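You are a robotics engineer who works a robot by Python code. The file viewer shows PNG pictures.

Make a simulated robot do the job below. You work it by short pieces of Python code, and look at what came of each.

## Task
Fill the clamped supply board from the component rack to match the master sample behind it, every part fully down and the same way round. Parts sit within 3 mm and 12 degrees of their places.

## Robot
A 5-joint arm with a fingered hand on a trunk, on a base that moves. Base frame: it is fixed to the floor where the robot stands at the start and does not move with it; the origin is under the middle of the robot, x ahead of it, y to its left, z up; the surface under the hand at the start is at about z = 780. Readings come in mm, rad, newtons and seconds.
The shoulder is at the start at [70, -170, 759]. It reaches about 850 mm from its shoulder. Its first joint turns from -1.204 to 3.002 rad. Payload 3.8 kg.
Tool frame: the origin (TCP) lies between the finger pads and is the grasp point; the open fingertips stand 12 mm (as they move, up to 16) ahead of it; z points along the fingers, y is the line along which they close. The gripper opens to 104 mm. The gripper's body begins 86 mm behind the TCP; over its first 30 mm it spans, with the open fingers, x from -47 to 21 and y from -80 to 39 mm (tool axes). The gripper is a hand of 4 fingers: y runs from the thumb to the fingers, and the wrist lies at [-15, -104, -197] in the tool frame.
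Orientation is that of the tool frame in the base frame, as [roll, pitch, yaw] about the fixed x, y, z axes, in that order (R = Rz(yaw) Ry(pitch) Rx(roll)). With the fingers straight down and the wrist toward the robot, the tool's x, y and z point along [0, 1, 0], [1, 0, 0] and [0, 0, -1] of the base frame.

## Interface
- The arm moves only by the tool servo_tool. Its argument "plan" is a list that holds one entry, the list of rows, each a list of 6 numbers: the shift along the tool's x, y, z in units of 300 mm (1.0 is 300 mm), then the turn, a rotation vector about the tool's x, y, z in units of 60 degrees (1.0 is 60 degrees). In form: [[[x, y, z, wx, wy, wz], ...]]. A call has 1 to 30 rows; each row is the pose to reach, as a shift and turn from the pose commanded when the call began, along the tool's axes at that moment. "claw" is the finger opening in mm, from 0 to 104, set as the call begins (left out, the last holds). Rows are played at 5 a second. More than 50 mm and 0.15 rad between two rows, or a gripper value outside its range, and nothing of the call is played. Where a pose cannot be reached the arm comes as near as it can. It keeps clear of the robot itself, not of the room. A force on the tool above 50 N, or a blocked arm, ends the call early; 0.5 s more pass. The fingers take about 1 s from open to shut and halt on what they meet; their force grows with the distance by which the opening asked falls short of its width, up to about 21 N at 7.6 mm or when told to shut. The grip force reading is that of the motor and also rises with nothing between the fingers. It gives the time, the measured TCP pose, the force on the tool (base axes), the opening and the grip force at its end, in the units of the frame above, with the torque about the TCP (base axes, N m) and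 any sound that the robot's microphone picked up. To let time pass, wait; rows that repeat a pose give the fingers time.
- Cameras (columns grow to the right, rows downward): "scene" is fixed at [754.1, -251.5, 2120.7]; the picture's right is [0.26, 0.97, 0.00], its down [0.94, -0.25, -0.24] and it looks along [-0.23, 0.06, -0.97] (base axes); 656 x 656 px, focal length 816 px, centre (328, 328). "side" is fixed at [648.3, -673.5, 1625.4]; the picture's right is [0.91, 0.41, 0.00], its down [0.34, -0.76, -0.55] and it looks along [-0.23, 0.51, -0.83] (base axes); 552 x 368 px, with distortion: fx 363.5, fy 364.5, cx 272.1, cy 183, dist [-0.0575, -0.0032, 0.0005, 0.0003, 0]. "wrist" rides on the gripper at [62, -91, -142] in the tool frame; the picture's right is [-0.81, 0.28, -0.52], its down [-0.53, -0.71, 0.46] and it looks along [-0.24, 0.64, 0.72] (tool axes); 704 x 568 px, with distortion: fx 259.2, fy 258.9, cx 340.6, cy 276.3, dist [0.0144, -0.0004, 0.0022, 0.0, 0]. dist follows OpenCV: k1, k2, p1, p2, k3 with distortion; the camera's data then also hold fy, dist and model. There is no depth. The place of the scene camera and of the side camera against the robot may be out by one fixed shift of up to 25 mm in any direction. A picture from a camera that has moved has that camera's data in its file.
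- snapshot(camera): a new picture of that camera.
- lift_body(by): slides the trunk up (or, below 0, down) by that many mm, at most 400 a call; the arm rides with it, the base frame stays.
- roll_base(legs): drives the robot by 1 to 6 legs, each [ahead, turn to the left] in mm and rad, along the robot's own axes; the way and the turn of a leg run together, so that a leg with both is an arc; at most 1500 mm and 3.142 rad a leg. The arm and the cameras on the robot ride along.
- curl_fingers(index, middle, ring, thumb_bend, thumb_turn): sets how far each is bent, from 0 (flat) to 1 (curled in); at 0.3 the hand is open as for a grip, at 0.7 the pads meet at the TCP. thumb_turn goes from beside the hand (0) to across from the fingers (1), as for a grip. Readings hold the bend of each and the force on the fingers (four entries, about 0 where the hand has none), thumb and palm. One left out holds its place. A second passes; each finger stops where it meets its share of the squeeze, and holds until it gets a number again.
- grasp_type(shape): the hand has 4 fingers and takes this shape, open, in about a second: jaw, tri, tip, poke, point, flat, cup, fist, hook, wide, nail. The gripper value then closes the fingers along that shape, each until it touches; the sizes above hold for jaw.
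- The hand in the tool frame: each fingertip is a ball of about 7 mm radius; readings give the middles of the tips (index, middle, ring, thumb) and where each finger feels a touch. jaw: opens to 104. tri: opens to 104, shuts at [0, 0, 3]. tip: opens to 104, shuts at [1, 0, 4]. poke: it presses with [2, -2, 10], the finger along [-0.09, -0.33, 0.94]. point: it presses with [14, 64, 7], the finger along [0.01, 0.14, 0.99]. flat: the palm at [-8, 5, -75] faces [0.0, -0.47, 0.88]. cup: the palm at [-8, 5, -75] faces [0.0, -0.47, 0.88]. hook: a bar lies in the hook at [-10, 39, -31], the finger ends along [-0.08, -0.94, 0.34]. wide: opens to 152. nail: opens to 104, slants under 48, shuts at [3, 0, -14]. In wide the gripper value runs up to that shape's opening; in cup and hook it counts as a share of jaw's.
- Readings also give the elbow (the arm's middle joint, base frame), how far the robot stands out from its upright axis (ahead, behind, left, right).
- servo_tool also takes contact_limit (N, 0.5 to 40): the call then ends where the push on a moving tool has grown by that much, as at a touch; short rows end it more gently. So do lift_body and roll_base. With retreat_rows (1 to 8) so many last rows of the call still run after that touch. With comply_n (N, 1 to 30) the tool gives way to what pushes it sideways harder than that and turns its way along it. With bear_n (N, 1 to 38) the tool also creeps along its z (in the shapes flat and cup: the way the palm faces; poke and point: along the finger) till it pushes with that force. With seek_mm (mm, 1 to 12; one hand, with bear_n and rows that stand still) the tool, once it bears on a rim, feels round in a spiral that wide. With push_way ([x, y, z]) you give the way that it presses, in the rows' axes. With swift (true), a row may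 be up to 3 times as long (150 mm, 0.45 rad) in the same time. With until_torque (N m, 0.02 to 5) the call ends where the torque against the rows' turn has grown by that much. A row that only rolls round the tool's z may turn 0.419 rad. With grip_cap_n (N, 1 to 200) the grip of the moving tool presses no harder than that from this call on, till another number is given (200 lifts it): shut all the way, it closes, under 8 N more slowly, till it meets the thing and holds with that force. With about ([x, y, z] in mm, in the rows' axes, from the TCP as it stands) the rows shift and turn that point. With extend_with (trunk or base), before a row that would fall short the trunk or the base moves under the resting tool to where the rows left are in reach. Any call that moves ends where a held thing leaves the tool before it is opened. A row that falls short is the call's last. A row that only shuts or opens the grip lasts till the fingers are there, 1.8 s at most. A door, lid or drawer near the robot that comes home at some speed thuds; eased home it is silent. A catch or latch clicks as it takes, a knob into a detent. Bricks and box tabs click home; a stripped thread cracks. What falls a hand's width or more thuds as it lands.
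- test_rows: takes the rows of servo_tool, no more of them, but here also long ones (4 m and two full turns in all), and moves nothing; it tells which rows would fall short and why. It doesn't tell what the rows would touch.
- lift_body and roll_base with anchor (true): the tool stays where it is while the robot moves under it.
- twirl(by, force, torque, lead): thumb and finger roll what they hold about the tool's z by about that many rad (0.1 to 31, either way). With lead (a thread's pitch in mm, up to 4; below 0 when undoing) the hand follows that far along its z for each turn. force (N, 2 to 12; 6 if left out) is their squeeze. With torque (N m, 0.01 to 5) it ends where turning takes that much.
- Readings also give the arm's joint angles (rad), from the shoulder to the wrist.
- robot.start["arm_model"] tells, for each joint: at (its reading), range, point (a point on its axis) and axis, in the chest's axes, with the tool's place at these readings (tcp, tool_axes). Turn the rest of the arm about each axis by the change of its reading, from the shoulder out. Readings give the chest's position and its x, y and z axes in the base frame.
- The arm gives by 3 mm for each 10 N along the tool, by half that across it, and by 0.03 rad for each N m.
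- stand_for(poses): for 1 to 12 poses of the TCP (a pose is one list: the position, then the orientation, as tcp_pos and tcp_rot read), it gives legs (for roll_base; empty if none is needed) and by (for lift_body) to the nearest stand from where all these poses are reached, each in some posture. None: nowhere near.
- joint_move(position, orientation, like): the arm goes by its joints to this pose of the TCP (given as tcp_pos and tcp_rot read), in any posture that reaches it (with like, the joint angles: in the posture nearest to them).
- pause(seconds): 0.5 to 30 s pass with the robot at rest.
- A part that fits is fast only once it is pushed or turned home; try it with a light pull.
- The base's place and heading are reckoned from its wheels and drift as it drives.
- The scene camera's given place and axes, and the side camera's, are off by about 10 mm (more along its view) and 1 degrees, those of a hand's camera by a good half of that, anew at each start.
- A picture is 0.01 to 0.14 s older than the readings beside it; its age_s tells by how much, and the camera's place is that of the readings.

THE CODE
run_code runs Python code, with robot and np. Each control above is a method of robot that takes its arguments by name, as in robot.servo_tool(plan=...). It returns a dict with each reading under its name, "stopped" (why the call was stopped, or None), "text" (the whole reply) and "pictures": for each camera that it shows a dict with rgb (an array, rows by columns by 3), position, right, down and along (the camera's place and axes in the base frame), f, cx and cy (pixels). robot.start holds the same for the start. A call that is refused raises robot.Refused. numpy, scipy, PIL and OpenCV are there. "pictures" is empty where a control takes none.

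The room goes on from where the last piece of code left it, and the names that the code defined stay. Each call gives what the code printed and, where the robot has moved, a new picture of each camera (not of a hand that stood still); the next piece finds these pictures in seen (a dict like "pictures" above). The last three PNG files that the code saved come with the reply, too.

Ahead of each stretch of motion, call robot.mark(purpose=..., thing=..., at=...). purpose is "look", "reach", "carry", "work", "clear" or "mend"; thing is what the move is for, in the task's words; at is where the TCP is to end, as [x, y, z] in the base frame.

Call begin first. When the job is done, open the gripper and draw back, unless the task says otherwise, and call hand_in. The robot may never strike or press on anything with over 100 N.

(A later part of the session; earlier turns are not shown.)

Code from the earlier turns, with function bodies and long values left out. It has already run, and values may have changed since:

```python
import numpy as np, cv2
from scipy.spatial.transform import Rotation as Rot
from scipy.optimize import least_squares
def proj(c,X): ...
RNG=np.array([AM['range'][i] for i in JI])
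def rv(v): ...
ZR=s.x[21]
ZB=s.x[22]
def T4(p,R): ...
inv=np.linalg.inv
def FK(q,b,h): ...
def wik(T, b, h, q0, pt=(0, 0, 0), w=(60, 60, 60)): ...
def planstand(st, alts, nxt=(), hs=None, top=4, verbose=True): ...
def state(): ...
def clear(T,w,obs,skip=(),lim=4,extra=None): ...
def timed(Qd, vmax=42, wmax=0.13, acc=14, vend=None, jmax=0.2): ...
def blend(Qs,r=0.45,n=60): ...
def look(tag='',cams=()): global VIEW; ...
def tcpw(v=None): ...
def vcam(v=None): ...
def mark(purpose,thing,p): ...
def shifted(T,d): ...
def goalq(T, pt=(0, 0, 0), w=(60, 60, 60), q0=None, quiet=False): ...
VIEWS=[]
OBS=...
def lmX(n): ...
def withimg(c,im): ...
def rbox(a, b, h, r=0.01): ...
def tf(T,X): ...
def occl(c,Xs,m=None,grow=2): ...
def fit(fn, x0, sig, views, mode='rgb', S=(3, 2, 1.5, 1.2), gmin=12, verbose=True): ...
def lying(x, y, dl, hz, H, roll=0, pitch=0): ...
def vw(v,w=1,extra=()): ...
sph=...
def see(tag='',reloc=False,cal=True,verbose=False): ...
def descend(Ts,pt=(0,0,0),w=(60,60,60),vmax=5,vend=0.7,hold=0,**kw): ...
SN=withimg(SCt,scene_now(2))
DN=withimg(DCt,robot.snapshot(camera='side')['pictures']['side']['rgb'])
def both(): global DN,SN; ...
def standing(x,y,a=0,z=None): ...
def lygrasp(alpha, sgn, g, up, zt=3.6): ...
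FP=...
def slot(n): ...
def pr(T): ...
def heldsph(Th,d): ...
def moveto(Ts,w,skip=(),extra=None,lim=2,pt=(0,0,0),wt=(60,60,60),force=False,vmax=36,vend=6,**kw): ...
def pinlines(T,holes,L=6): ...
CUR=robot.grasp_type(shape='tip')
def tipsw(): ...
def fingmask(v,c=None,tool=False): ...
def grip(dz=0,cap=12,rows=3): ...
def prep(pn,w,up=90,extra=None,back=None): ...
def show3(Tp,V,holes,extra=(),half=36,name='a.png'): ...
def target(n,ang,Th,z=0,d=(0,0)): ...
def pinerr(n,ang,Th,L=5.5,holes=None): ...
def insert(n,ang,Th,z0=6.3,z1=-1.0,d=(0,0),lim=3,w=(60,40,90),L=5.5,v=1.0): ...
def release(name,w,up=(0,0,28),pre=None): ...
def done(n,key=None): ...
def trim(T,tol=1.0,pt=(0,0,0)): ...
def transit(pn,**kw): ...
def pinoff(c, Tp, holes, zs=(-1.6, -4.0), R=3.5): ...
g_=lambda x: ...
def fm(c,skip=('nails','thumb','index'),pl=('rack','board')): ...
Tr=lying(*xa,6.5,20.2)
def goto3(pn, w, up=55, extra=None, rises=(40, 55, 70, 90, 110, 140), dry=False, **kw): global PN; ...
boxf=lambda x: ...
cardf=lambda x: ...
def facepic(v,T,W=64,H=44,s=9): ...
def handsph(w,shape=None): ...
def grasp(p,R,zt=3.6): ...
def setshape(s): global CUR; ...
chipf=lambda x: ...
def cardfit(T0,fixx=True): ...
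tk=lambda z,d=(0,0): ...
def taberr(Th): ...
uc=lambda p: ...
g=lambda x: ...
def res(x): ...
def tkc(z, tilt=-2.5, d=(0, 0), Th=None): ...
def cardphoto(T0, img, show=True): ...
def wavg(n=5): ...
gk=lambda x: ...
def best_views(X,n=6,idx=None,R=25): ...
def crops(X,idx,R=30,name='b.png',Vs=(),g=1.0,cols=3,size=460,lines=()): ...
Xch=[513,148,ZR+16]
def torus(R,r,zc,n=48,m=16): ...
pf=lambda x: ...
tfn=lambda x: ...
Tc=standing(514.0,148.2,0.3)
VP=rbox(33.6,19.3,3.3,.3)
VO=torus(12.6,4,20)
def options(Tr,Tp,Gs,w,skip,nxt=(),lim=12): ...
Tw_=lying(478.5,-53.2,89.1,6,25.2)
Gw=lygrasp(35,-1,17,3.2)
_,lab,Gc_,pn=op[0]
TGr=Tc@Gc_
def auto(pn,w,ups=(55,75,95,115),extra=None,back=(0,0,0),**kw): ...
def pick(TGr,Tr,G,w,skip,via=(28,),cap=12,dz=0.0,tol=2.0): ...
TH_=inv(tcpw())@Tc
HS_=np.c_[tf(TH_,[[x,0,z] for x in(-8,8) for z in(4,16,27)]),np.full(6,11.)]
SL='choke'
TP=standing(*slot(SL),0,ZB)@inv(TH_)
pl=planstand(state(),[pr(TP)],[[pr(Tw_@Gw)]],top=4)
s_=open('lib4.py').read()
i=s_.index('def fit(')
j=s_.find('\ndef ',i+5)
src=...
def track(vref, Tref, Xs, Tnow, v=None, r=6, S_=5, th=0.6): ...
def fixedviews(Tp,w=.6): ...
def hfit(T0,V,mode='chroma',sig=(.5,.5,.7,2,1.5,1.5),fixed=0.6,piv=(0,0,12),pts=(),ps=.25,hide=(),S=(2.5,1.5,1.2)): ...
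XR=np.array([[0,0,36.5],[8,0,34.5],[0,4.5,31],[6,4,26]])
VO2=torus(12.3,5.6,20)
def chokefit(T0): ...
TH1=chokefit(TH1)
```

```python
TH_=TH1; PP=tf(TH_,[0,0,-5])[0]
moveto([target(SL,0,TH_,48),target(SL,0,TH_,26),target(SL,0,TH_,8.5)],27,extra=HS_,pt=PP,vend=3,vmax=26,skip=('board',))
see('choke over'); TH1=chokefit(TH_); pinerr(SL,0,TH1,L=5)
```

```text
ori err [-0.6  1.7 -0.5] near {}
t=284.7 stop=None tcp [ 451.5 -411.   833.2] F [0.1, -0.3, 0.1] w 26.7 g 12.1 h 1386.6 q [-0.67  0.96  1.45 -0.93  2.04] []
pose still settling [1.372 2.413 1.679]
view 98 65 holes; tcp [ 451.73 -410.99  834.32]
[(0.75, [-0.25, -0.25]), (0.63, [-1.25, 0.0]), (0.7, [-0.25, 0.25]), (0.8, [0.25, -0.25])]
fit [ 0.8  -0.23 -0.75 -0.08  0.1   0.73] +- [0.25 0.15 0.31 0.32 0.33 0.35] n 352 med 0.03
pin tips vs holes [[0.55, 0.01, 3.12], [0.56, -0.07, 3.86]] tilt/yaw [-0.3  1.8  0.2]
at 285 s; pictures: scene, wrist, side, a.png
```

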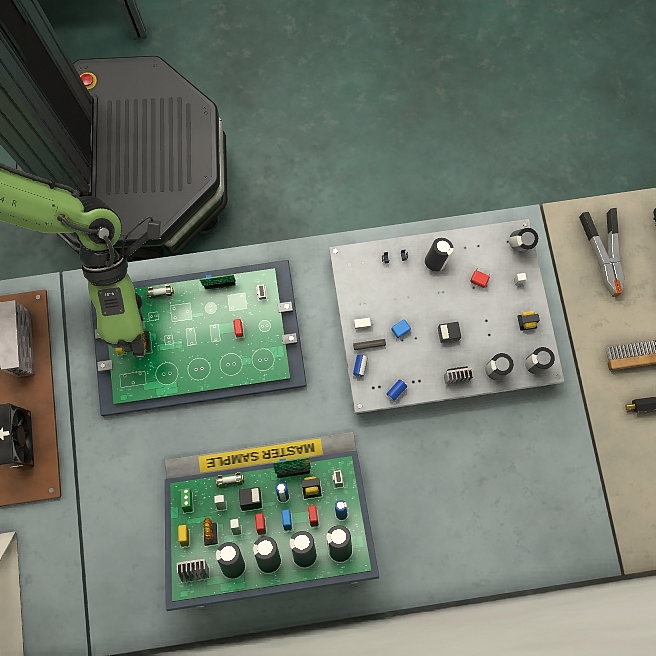

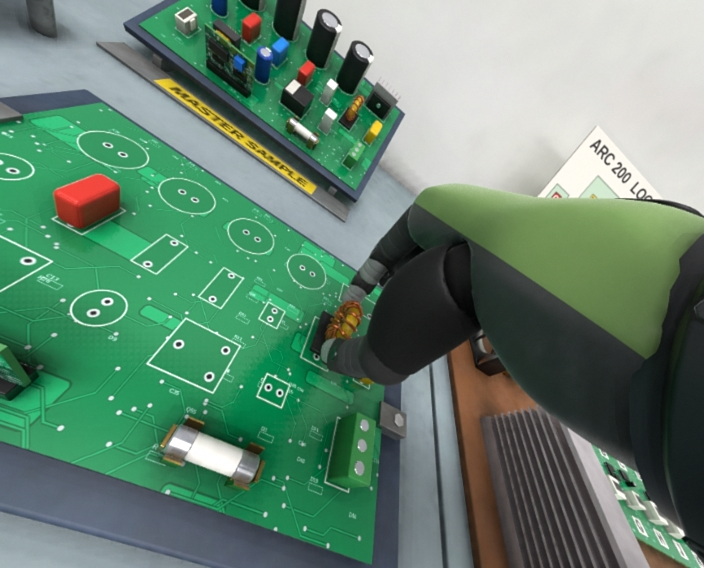

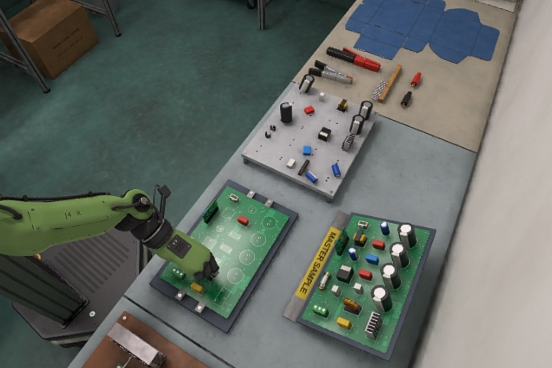

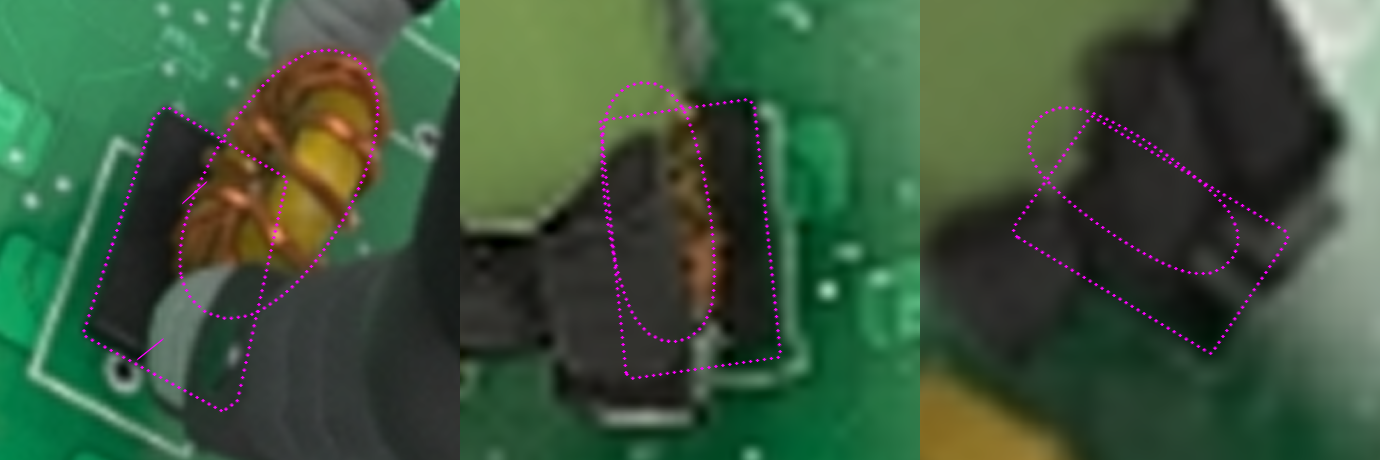

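```python
def mix(Ta,Tb,u): D=inv(Ta)@Tb; return Ta@T4(D[:3,3]*u,rv(Rot.from_matrix(D[:3,:3]).as_rotvec()*u))
TH_=mix(TH_,TH1,.3); pinerr(SL,0,TH_,L=5); mark('work','choke',target(SL,0,TH_,0)[:3,3])
insert(SL,0,TH_,z0=6.5,L=5,z1=-2.5,lim=4); see('choke in'); TH1=chokefit(TH_); pinerr(SL,0,TH1,L=0); pinerr(SL,0,TH_,L=0)
```

```text
pin tips vs holes [[0.04, 0.09, 3.68], [0.05, 0.23, 4.39]] tilt/yaw [-0.2  1.7 -0.3]
t=287.8 stop=stopped in row 13: the force on the tool changed by as much as was asked; the commanded pose now lies on the row's line, as far along as the tool got tcp [ 452.5 -413.6  825.2] F [0.0, 0.6, 1.9] w 26.7 g 11.8 h 1386.6 q [-0.64  0.93  1.41 -0.91  1.99] [('stopped in row 13', "the force on the tool changed by as much as was asked; the commanded pose now lies on the row's line, as far along as the tool got")]
  ff [11.6, 0.0, 0.0, 0.0, 11.3, 0.0] tips [0.4, 20.0, 3.9] [0.4, -21.2, 2.8] touch [[-0.3, 15.3, 3.5], None, None, [0.0, -16.4, 2.0]] meanF None
view 99 63 holes; tcp [ 452.19 -411.44  825.33]
[(0.76, [0.25, 0.0]), (0.7, [-1.0, -0.5]), (0.73, [0.0, 0.5]), (0.77, [0.5, -0.25])]
fit [ 0.23  0.34 -0.2   1.59 -0.16 -0.87] +- [0.28 0.15 0.31 0.34 0.35 0.3 ] n 348 med 0.02
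pin tips vs holes [[0.66, 0.19, -0.62], [0.68, 0.54, 0.27]] tilt/yaw [ 0.7  2.1 -0.9]
pin tips vs holes [[0.39, -0.53, -0.44], [0.41, -0.54, 0.52]] tilt/yaw [-0.9  2.3  0. ]
at 288 s; pictures: scene, wrist, side, a.png
```

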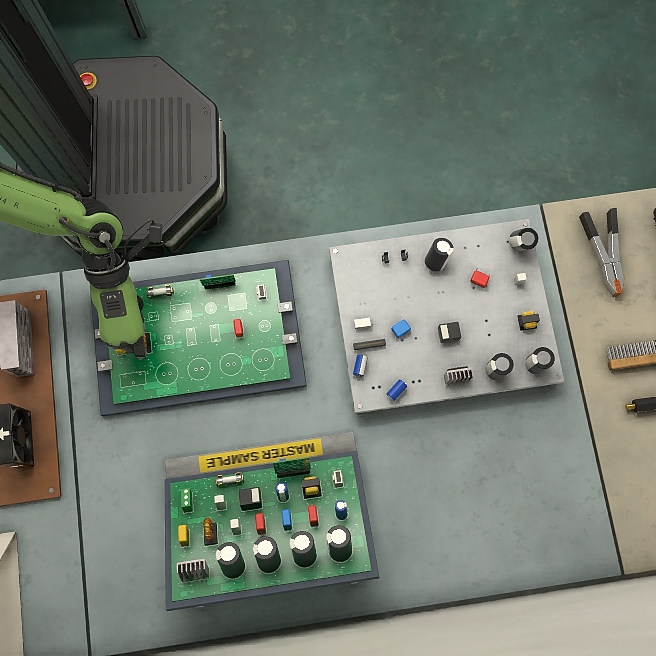

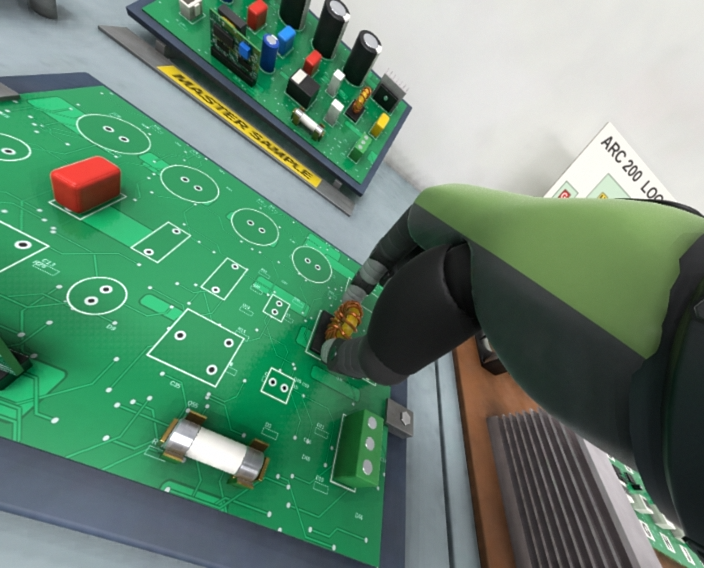

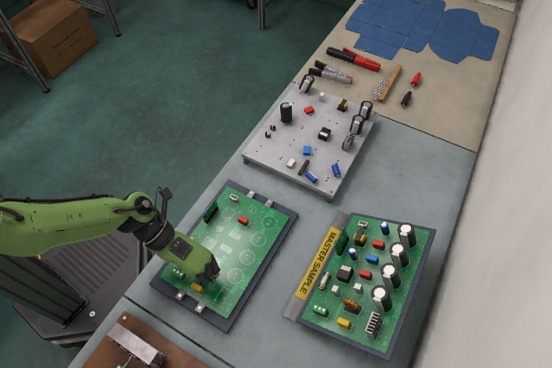

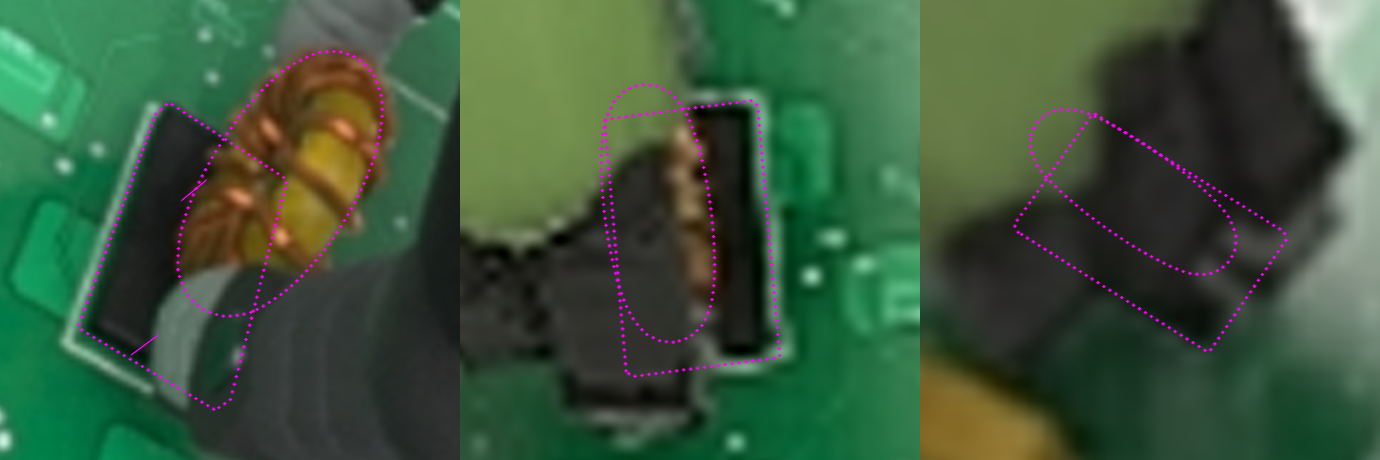

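```python
release('choke',42,up=(0,0,36),pre=0.6); done(SL)
x=fit(lambda x:[tf(T4([*(slot(SL)+x[:2]),ZB+x[2]],rv(np.radians(x[3:]))),VP)],np.zeros(6),[.5,.5,1,2,2,2],[(vcam(),occl(vcam(),[tf(standing(*slot(SL),0,ZB),VO2)],fingmask(VIEW),1),1)],mode='rgb')
crops([*slot(SL),ZB+12],(VIEW['i'],),Vs=[tf(standing(*slot(SL),0,ZB),VP)],name='a.png')
Xw=[478.5,-53.2,ZR+6]; iv=[64,65,84,85,4,0,72,96]
wf=lambda x:[tf(lying(x[0],x[1],x[2],x[4]/2,x[5]),rbox(x[3],x[4],x[5],.5))]
xw=fit(wf,[478.5,-53.2,89.1,14,12,25],[1,1,2,1,1,1],[vw(VIEWS[i]) for i in iv],mode='rgb')
Tw_=lying(*xw[:3],xw[4]/2,xw[5]); crops(Xw,iv[:6],R=24,Vs=wf(xw),lines=pinlines(Tw_,FP['whB'][0],5))
```

```text
t=290.9 stop=None tcp [ 450.8 -411.3  861.4] F [-0.4, -0.1, -1.0] w 41.3 g 0.2 h 1386.6 q [-0.79  1.06  1.56 -0.97  2.17] []
view 100 68 holes; tcp [ 452.57 -411.35  861.27]
fit [-0.31  0.39  0.37  0.   -1.09  0.39] +- [0.35 0.15 0.56 0.99 0.63 0.32] n 273 med 0.03
fit [478.96 -52.89  89.33  13.59  11.76  25.56] +- [0.01 0.02 0.08 0.03 0.04 0.04] n 886 med 0.07
at 291 s; pictures: scene, wrist, side, a.png, b.png
```

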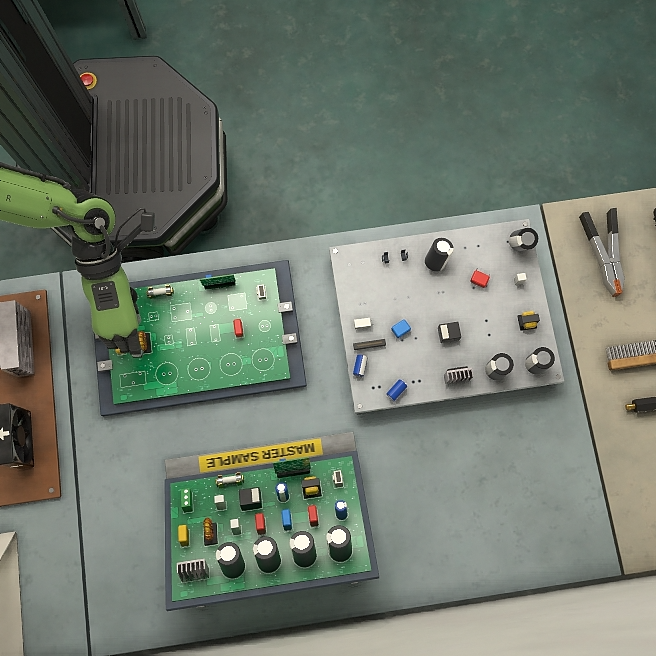

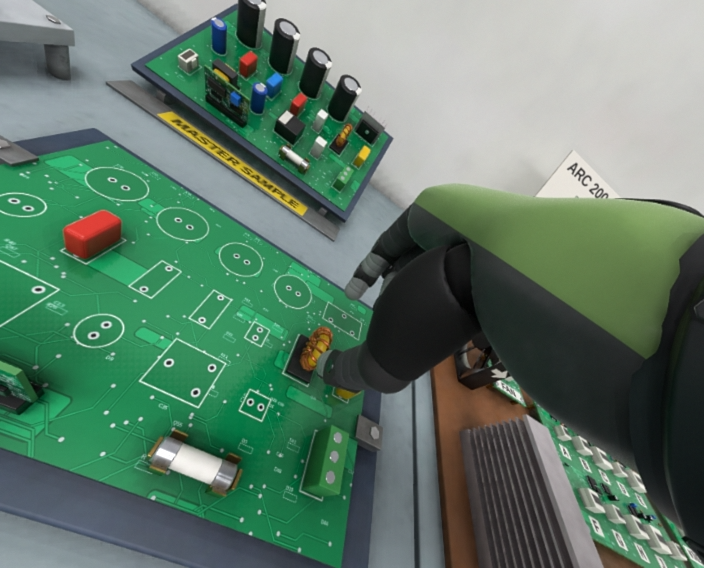

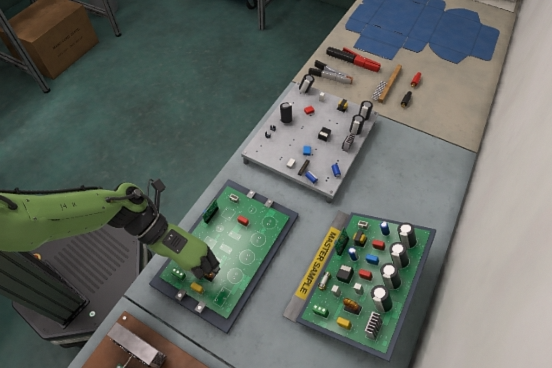

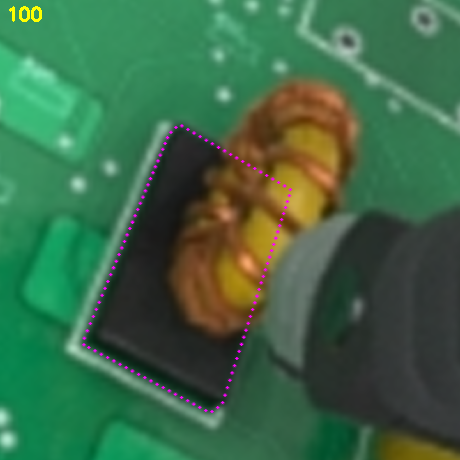

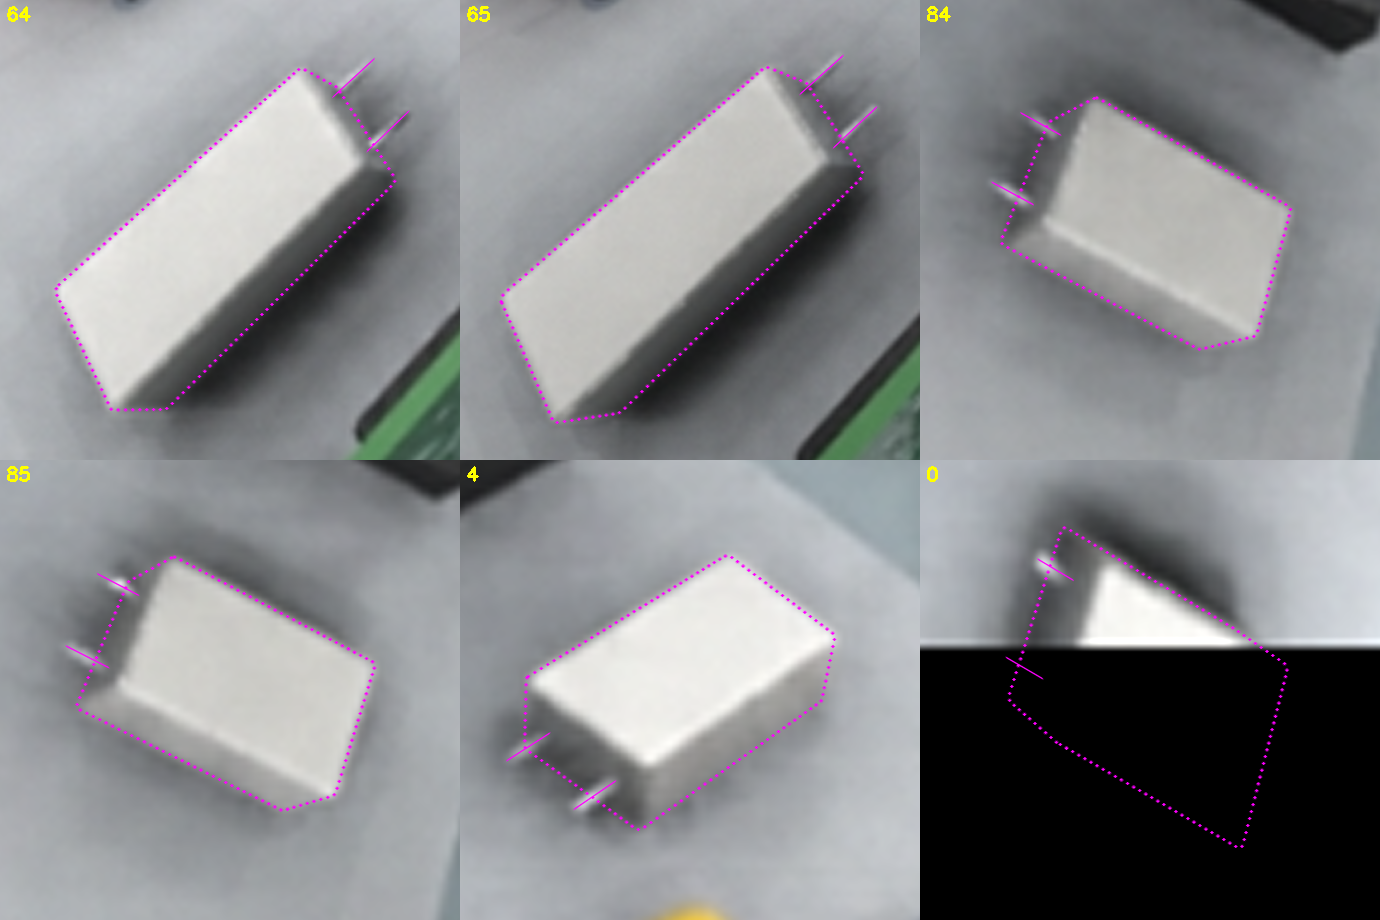

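```python
VW=rbox(13.6,11.8,25.6,.5); Tb=lying(496.3,7.2,25.1,6.5,20.5); Gb=lygrasp(35,-1,12,2.8)
op=options(Tw_,standing(*slot('whB'),180,ZB),[(a,lygrasp(a,-1,15,3.4)) for a in(30,35,40,45)],23,('whL',),[[pr(Tb@Gb)]],lim=14)
```

```text
30 c=6.90 leg 209,0 h 1387 [-0.39  0.88  1.2  -0.46  2.17] [(3.6, 'index', 'rsock'), (7.7, 'nails', 'rsock')] []
35 c=6.34 leg 146,2 h 1387 [-0.19  0.81  1.03 -0.38  2.09] [(3.5, 'index', 'rsock'), (7.7, 'nails', 'rsock')] []
40 c=6.23 leg 102,-3 h 1387 [ 0.07  0.68  0.86 -0.29  1.87] [(3.3, 'index', 'rsock'), (7.7, 'nails', 'rsock')] []
45 c=6.17 leg 64,-0 h 1347 [ 0.06  0.74  0.92 -0.3   1.98] [(2.9, 'index', 'rsock'), (7.7, 'nails', 'rsock'), (13.7, 'middle', 'rsock')] []
at 291 s; pictures: none, as the robot has not moved
```

```python
s_=open('lib6.py').read(); i=s_.rindex('def prep'); src=s_[i:].replace("qh,e,a=wik(shifted(pn['T'],[0,0,up]),s2[:3],s2[3],s2[4:],w=(8,8,8))","qh=hoverq(shifted(pn['T'],[0,0,up]),s2[:3],s2[3],s2[4:])")+'''
def hoverq(T,b,h,q0):
    f=lambda q:(lambda F:np.r_[(F-T)[:3,3],8*Rot.from_matrix(F[:3,:3]@T[:3,:3].T).as_rotvec(),(q-q0)*2.5,np.clip(RNG[:,0]+.1-q,0,None)*60,np.clip(q-RNG[:,1]+.1,0,None)*60])(FK(q,b,h))
    return least_squares(f,np.clip(q0,RNG[:,0]+.031,RNG[:,1]-.031),bounds=(RNG[:,0]+.03,RNG[:,1]-.03)).x
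def auto(pn,w,ups=(55,75,95,115),extra=None,back=(0,0,0),**kw):
    global PN
    for up in ups:
        if prep(pn,w,up=up,extra=extra,back=list(back)): PN=pn; transit(pn,**kw); return trim(pn['T'])
    return goto3(pn,w,extra=extra,**kw)
'''
exec(src); open('lib7.py','a').write('\n'+src)
op=options(Tw_,standing(*slot('whB'),180,ZB),[(38,lygrasp(38,-1,15,3.4))],22,('whL',),[[pr(Tb@Gb)]],lim=14); _,lab,Gw,pn=op[0]; TGr=Tw_@Gw
mark('reach','white box part',TGr[:3,3]); auto(pn,22,ups=(45,60,80,100),claw=22); print(CUR['fingertips'])
crops(Xw,(VIEW['i'],),R=30,Vs=wf(xw),lines=pinlines(Tw_,FP['whB'][0],5))
```

```text
38 c=6.08 leg 117,-0 h 1387 [-0.04  0.74  0.93 -0.33  1.97] [(3.7, 'index', 'rsock'), (8.2, 'nails', 'rsock')] []
rows 9 dh 0 arm path ({}, (129, 'B_card')) min sv 0.27 drive ({}, (129, 'B_card'), -183) end [479. -57. 884.] []
t=293.2 stop=None tcp [ 468.7 -169.5  883.7] F [0.2, 0.0, -0.6] w 21.1 g 0.1 h 1386.6 q [-0.16  0.84  1.14 -0.43  2.09] []
t=294.6 stop=None tcp [477.8 -54.5 884.1] F [0.0, -0.8, 0.5] w 21.1 g 0.0 h 1388.0 q [-0.16  0.84  1.15 -0.44  2.09] []
base [-184.4 -432.1] 84.82
relocate score 8.8/16 shift [-1.   -2.25] deg 0.25
view 101 15 holes; tcp [479.04 -52.25 884.26]
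stand [-185. -429.] 84.7 planned [-183. -430.] 84.4
residual [-0.  0.  0.]
[[-0.2, 18.2, 4.0], [-9.5, -4.1, -46.7], [-24.8, -7.5, -55.1], [0.0, -19.5, 2.7]]
at 295 s; pictures: scene, wrist, side, b.png
```

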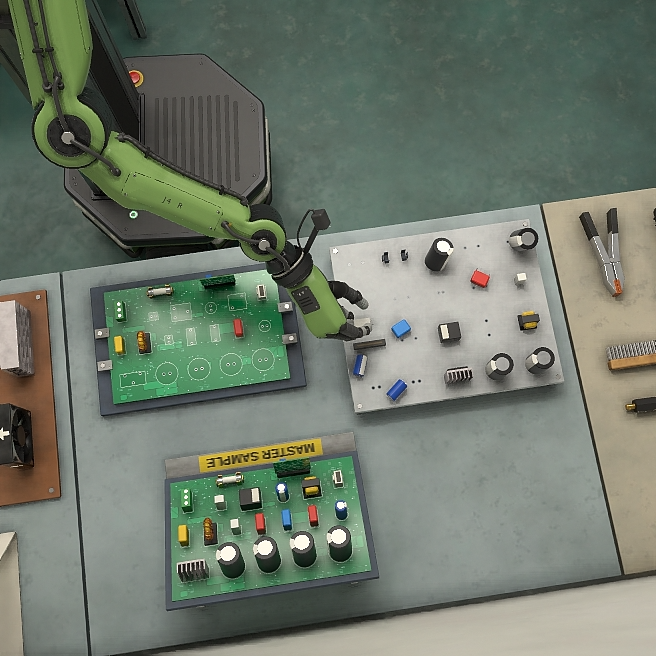

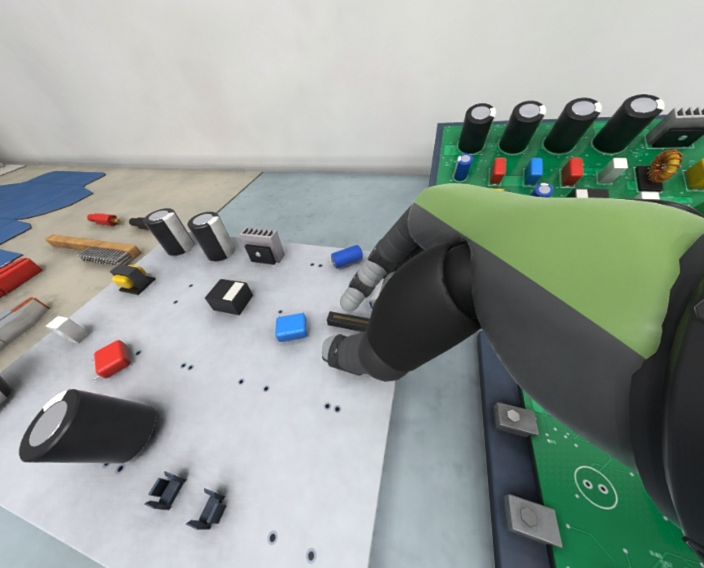

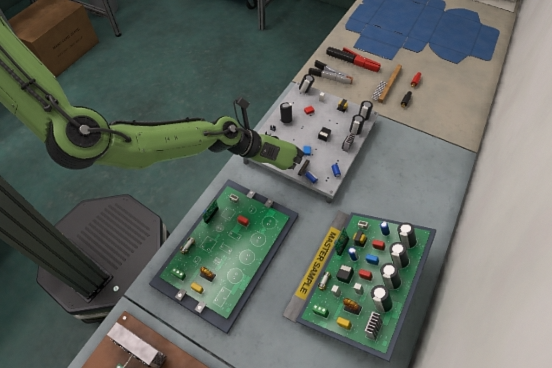

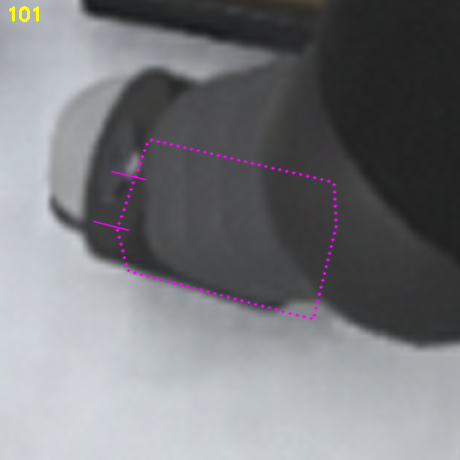

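```python
pick(TGr,Tw_,Gw,22,('whL',),via=(18,),dz=-0.4,tol=1.6)
g_=lambda x:lying(x[0],x[1],x[2],5.9,25.6,x[3],x[4])
x=fit(lambda x:[tf(g_(x),VW)],[*xw[:3],0,0],[1,1,2,1,1],[(vcam(),fingmask(VIEW),1)],mode='rgb'); Tr=g_(x); TH_=inv(tcpw())@Tr; print(inv(TH_).round(2)[:3])
print('pins',[(round(o[3],2),round(o[4])) for o in pinoff(vcam(),Tr,FP['whB'][0],R=2)]); crops(Xw,(VIEW['i']-1,VIEW['i']),R=24,Vs=[tf(Tr,VW)],lines=pinlines(Tr,FP['whB'][0],5))
```

```text
near {('index', 'rsock'): 3.7}
goal err [0. 0. 0.] deg [-0.   0.1  0. ] q [-0.05  0.75  0.93 -0.33  1.98]
t=297.4 stop=None tcp [479.  -55.3 838.1] F [0.0, -0.2, 2.1] w 21.1 g 0.0 h 1387.6 q [-0.05  0.75  0.93 -0.32  1.97] []
  ff [0.7, 0.1, 0.0, 0.1, 1.7, 0.0] tips [-0.2, 18.2, 4.0] [1.1, -18.8, 3.0] touch [[-4.9, 19.1, 11.4], None, None, [-4.6, -20.5, 11.7]] meanF None
view 102 13 holes; tcp [478.78 -55.34 838.3 ]
grasp off [ 0.16  0.34 -1.99] [ 0.1 -0.3  0.1]
Traceback (most recent call last):
  File "code182", line 1, in <module>
    pick(TGr,Tw_,Gw,22,('whL',),via=(18,),dz=-0.4,tol=1.6)
    ~~~~^^^^^^^^^^^^^^^^^^^^^^^^^^^^^^^^^^^^^^^^^^^^^^^^^^
AssertionError
at 297 s; pictures: scene, wrist, side
```

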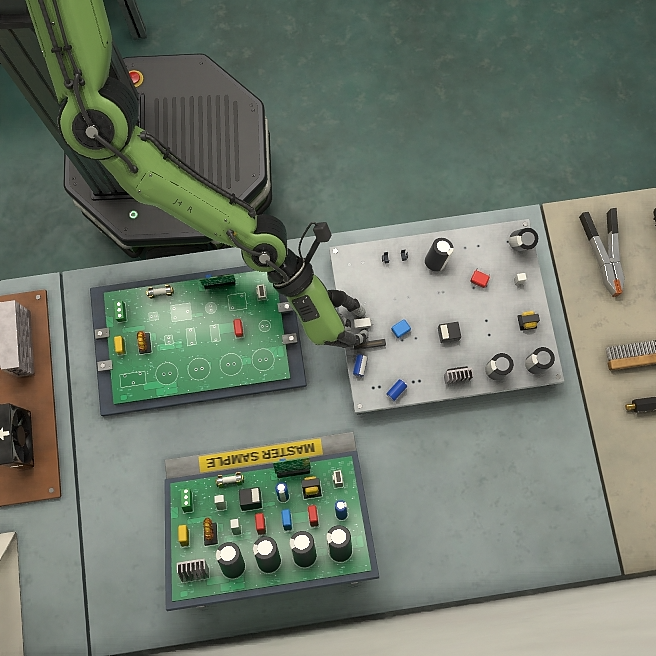

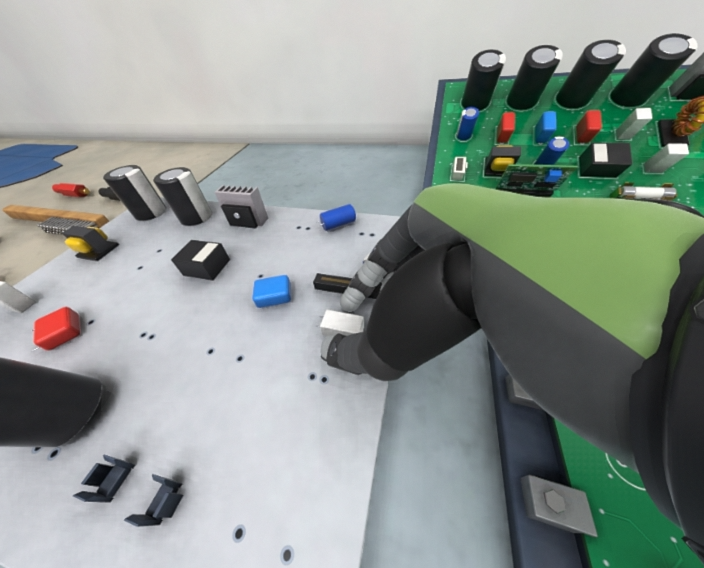

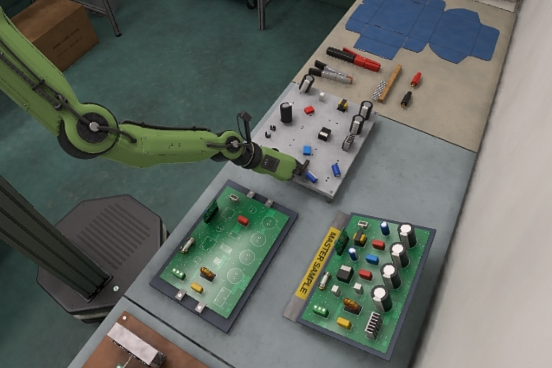

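```python
grip(0.3); see('whL gripped'); tipsw()
g_=lambda x:lying(x[0],x[1],x[2],5.9,25.6,x[3],x[4])
x=fit(lambda x:[tf(g_(x),VW)],[*xw[:3],0,0],[1,1,2,1,1],[(vcam(),fingmask(VIEW),1)],mode='rgb'); Tr=g_(x); TH_=inv(tcpw())@Tr; print(inv(TH_).round(2)[:3])
print('pins',[(round(o[3],2),round(o[4])) for o in pinoff(vcam(),Tr,FP['whB'][0],R=2)]); crops(Xw,(VIEW['i']-1,VIEW['i']),R=24,Vs=[tf(Tr,VW)],lines=pinlines(Tr,FP['whB'][0],5))
SL='whB'; OBS.pop('whL'); HS_=heldsph(TH_,(14,12,26)); TP=standing(*slot(SL),180,ZB)@inv(TH_); print(fm(clear(TP,22,OBS,lim=14))); pl=planstand(state(),[pr(TP)],[[pr(Tb@Gb)]],top=4)
```

```text
t=298.4 stop=None tcp [478.9 -55.6 837.6] F [-0.3, 0.3, 1.7] w 8.6 g 8.0 h 1387.5 q [-0.05  0.75  0.93 -0.32  1.97] []
  ff [11.6, 0.0, 0.0, 0.1, 13.1, 0.1] tips [0.7, 9.3, 4.0] [0.4, -12.6, 3.6] touch [[1.5, 6.3, 4.1], None, None, [1.2, -8.7, 4.2]] meanF [-1.06, -0.53, 2.55]
view 103 14 holes; tcp [478.69 -55.41 837.81]
tips [[488.0, -52.5, 8.5], [466.1, -52.8, 8.7]]
fit [477.75 -52.81  89.29   0.13   0.09] +- [0.09 0.07 0.66 0.95 0.85] n 216 med 0.0
[[ 0.   -1.    0.01 -0.98]
 [-0.62  0.    0.79 -5.36]
 [-0.79 -0.01 -0.62 15.41]]
pins [(np.float64(0.1), 16), (np.float64(0.5), 26)]
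[]
c=5.65 alt0 leg 0,0.7 base -182,-426,85 h 1348 q [-0.27  0.8   1.15 -1.59  1.09] k 2.5 kz 2.0 e 0.00 detour 18
c=5.83 alt0 leg -0,-3.4 base -182,-426,81 h 1308 q [-0.26  0.84  1.32 -1.72  1.03] k 2.5 kz 1.9 e 0.00 detour 2
c=5.83 alt0 leg 53,2.0 base -178,-373,87 h 1388 q [-0.36  0.76  1.03 -1.43  1.17] k 2.4 kz 2.2 e 0.00 detour 151
c=6.55 alt0 leg -110,6.0 base -186,-536,91 h 1308 q [-0.07  0.83  1.06 -1.71  1.  ] k 2.7 kz 1.9 e 0.00 detour 18
at 298 s; pictures: scene, wrist, side, b.png
```

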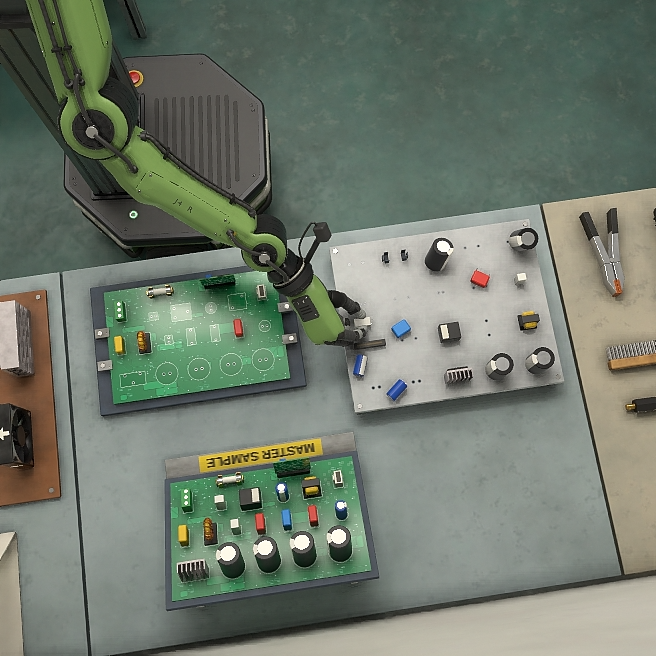

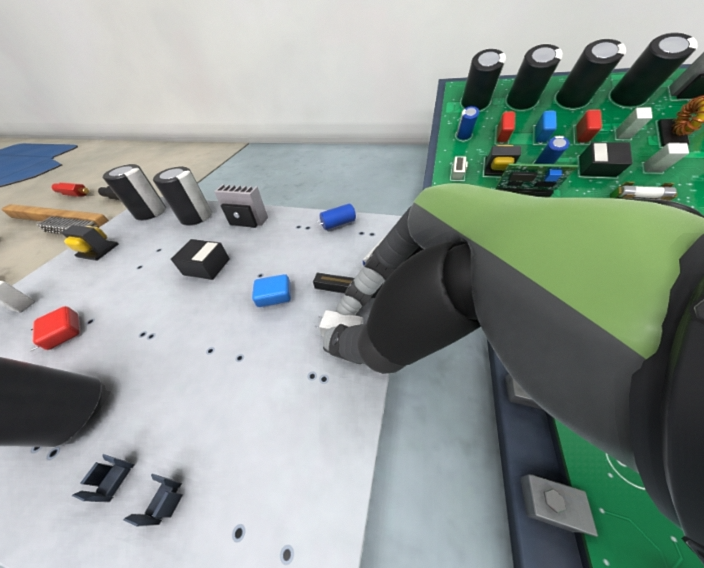

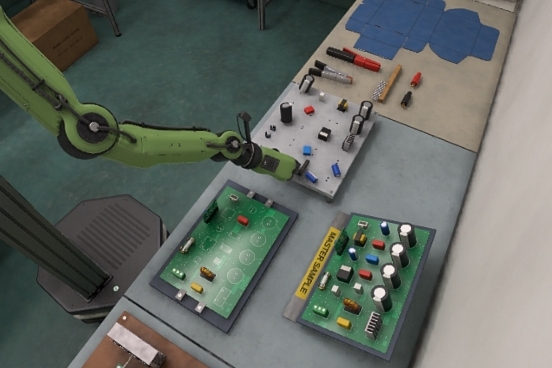

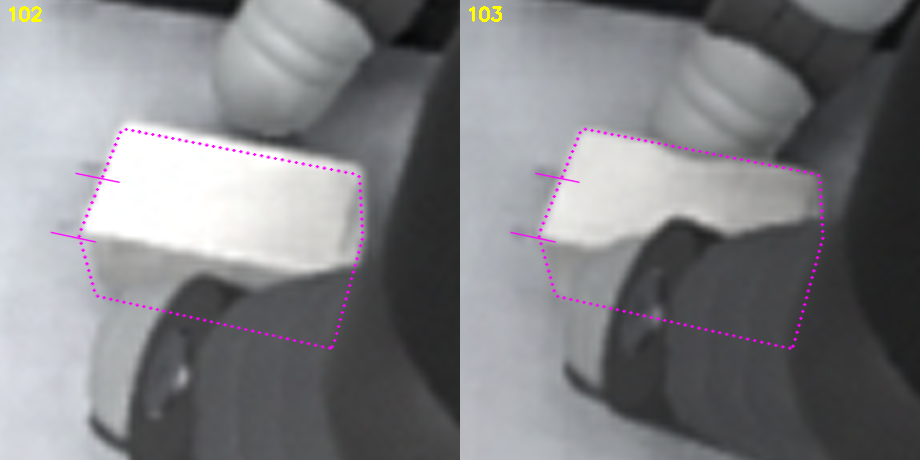

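```python
src='''
def stay(T,q0,lo=-160,hi=100,tol=.8):
    st=state(); o=[]
    for d in np.arange(lo,hi+1,4.):
        if st[3]+d>1480: continue
        q,e,a=wik(T,st[:3],st[3]+d,q0); o.append((max(np.linalg.norm(a)+np.linalg.norm(e),tol)+abs(d)*.002,d,q,a))
    c,d,q,a=min(o,key=lambda t:t[0]); print('stay: trunk',d,'residual',a.round(1),'q',q.round(2))
    return dict(st=np.r_[st[:3],st[3]+d,q],leg=(0,0),alt=0,T=T,c=c)
'''
exec(src); open('lib7.py','a').write(src)
pn=stay(TP,pl[0]['st'][4:],tol=.4); assert pn['c']<1
mark('carry','white box part',TP[:3,3]); auto(pn,10,ups=(45,60,80,100),extra=HS_,back=(0,0,35))
TH1=hfit(TH_,VW,mode='rgb',piv=(0,0,13)); show3(tcpw()@TH1,VW,FP[SL][0],half=30); print('pins',[(round(o[3],2),round(o[4])) for o in pinoff(vcam(),tcpw()@TH1,FP[SL][0],R=2)])
```

```text
stay: trunk -44.0 residual [ 0.2  0.2 -0. ] q [-0.26  0.8   1.17 -1.61  1.08]
rows 17 dh -44 arm path ({}, (132, 'B_card')) min sv 0.27 drive ({}, (132, 'B_card'), -182) end [ 454. -367.  861.] []
t=302.4 stop=None tcp [ 451.7 -367.3  904.5] F [-0.2, -0.3, 0.2] w 8.6 g 5.8 h 1387.5 q [-0.31  0.86  1.31 -1.78  1.07] []
t=303.5 stop=None tcp [ 451.  -367.5  861.3] F [0.8, -0.3, -0.1] w 8.6 g 5.5 h 1345.4 q [-0.31  0.86  1.31 -1.77  1.07] []
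view 104 43 holes; tcp [ 452.19 -367.98  861.39]
stand [-183. -427.] 84.8 planned [-182. -426.] 84.8
residual [ 0.4  0.4 -0.1]
fit [-0.4   0.01 -0.13 -1.79 -0.38  0.04] +- [0.19 0.27 0.15 1.16 0.84 1.37] n 262 med 0.01
pins [(np.float64(-0.6), 47), (np.float64(-0.7), 33)]
at 303 s; pictures: scene, wrist, side, a.png
```

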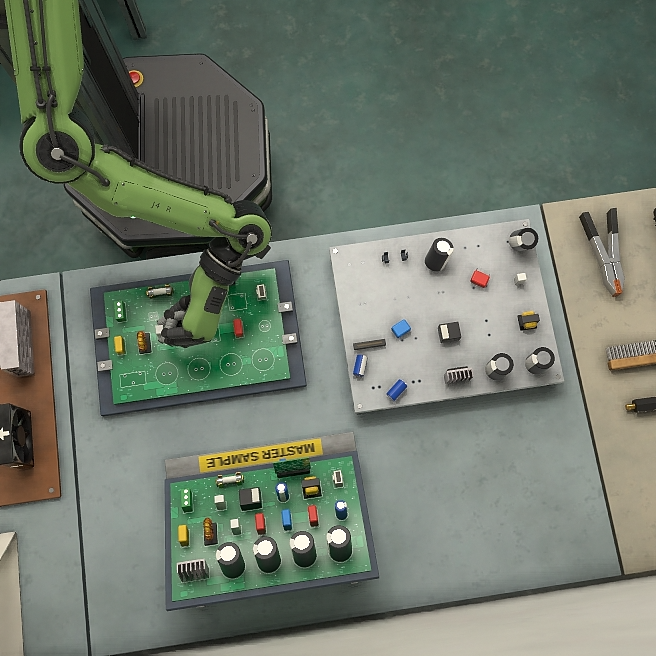

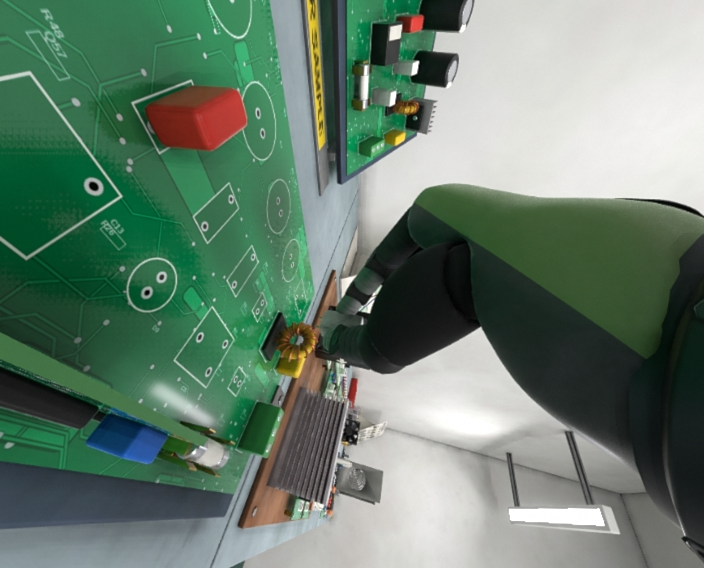

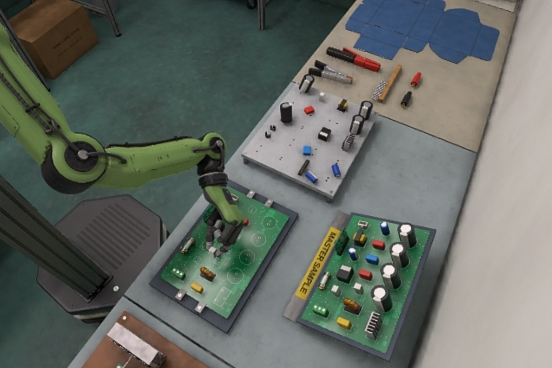

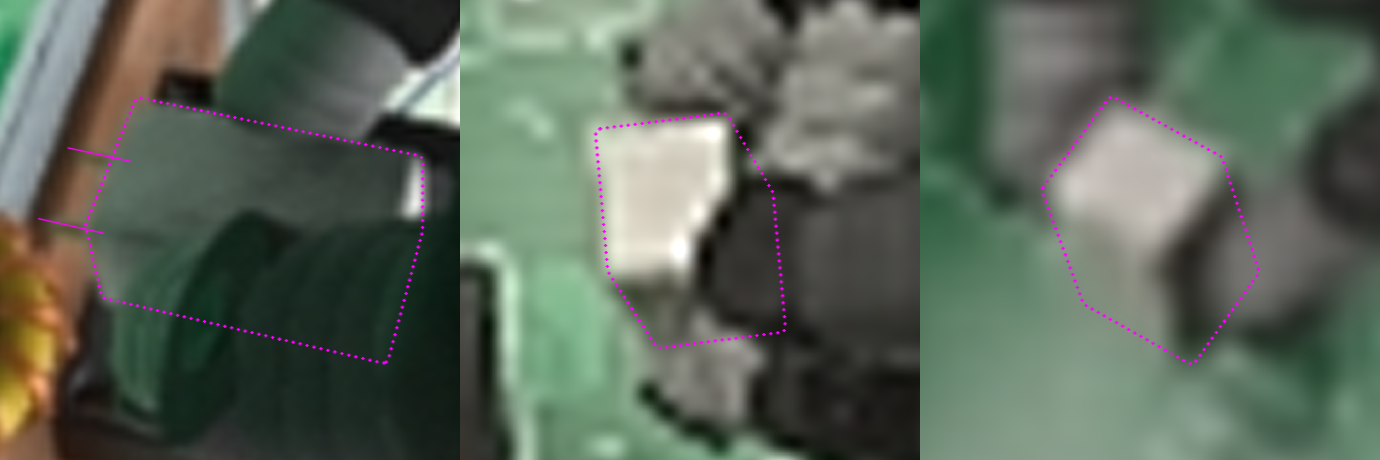

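```python
src='''
def hfit(T0,V,mode='chroma',sig=(.5,.5,.7,2,1.5,1.5),fixed=0.6,piv=(0,0,12),pts=(),ps=.25,hide=(),S=(2.5,1.5,1.2),pins=None,pr_=1.8):
    Pv=T4(piv,np.eye(3)); g=lambda x:T0@Pv@T4(x[:3],rv(np.radians(x[3:])))@inv(Pv); Tw=tcpw(); c=vcam(); vs=[(c,fingmask(VIEW),1)]+(fixedviews(Tw@T0,fixed) if fixed else [])
    if len(hide): vs=[(c_,occl(c_,[tf(Tw@T0,h) for h in hide],m,1),w) for c_,m,w in vs]
    Vs=V if isinstance(V,list) else [V]; po=[]
    if pins is not None:
        po=pinoff(withimg(c,wavg(3)),Tw@T0,pins,R=pr_); print('pins',[(round(float(o[3]),2),round(o[4])) for o in po]); po=[o for o in po if abs(o[3])<pr_-.15 and o[4]>22]
    def ex(x):
        T=Tw@g(x); r=[(proj(c,tf(T,p[0]))[0]-p[1])/ps for p in pts]+[[(proj(c,tf(T,o[0]))[0]-o[2])@o[1]/.15] for o in po]
        return np.repeat(np.concatenate(r)/3,9) if r else np.zeros(0)
    x=fit(lambda x:[tf(Tw@g(x),v) for v in Vs],np.zeros(6),sig,vs,mode=mode,S=S,extra=ex); return g(x)
'''
exec(src); open('lib7.py','a').write(src)
print(fm(clear(target(SL,180,TH_,0),10,OBS,lim=25))); PP=tf(TH_,[0,0,-5])[0]
moveto([target(SL,180,TH_,24),target(SL,180,TH_,8.5)],10,extra=HS_,pt=PP,vend=3,vmax=24,skip=('board',))
see('whL over'); TH1=hfit(TH_,VW,mode='rgb',piv=(0,0,13),pins=FP[SL][0]); pinerr(SL,180,TH1,L=5); pinerr(SL,180,TH_,L=5)
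show3(tcpw()@TH1,VW,FP[SL][0],extra=np.array([lmX(f'b_{SL}_0'),lmX(f'b_{SL}_1')]),half=30)
```

```text
[(23.3, 'cam', 'B_card'), (23.8, 'nails', 'B_choke')]
ori err [-0.4 -0.3  0.1] near {}
t=304.9 stop=None tcp [ 453.2 -366.8  824.1] F [0.1, -0.2, -1.2] w 8.6 g 5.4 h 1345.4 q [-0.27  0.81  1.19 -1.63  1.08] []
view 105 33 holes; tcp [ 454.19 -366.82  823.94]
pins [(0.4, 58), (-0.1, 62)]
fit [-0.42  0.3  -0.29 -0.72 -0.98 -1.71] +- [0.17 0.24 0.12 1.03 0.65 1.16] n 288 med 0.03
pin tips vs holes [[0.71, -0.35, 2.73], [0.72, -0.12, 2.8]] tilt/yaw [ 0.5  0.5 -1.8]
pin tips vs holes [[0.6, -0.17, 3.08], [0.6, -0.15, 3.02]] tilt/yaw [-0.2 -0.5 -0.1]
at 305 s; pictures: scene, wrist, side, a.png
```

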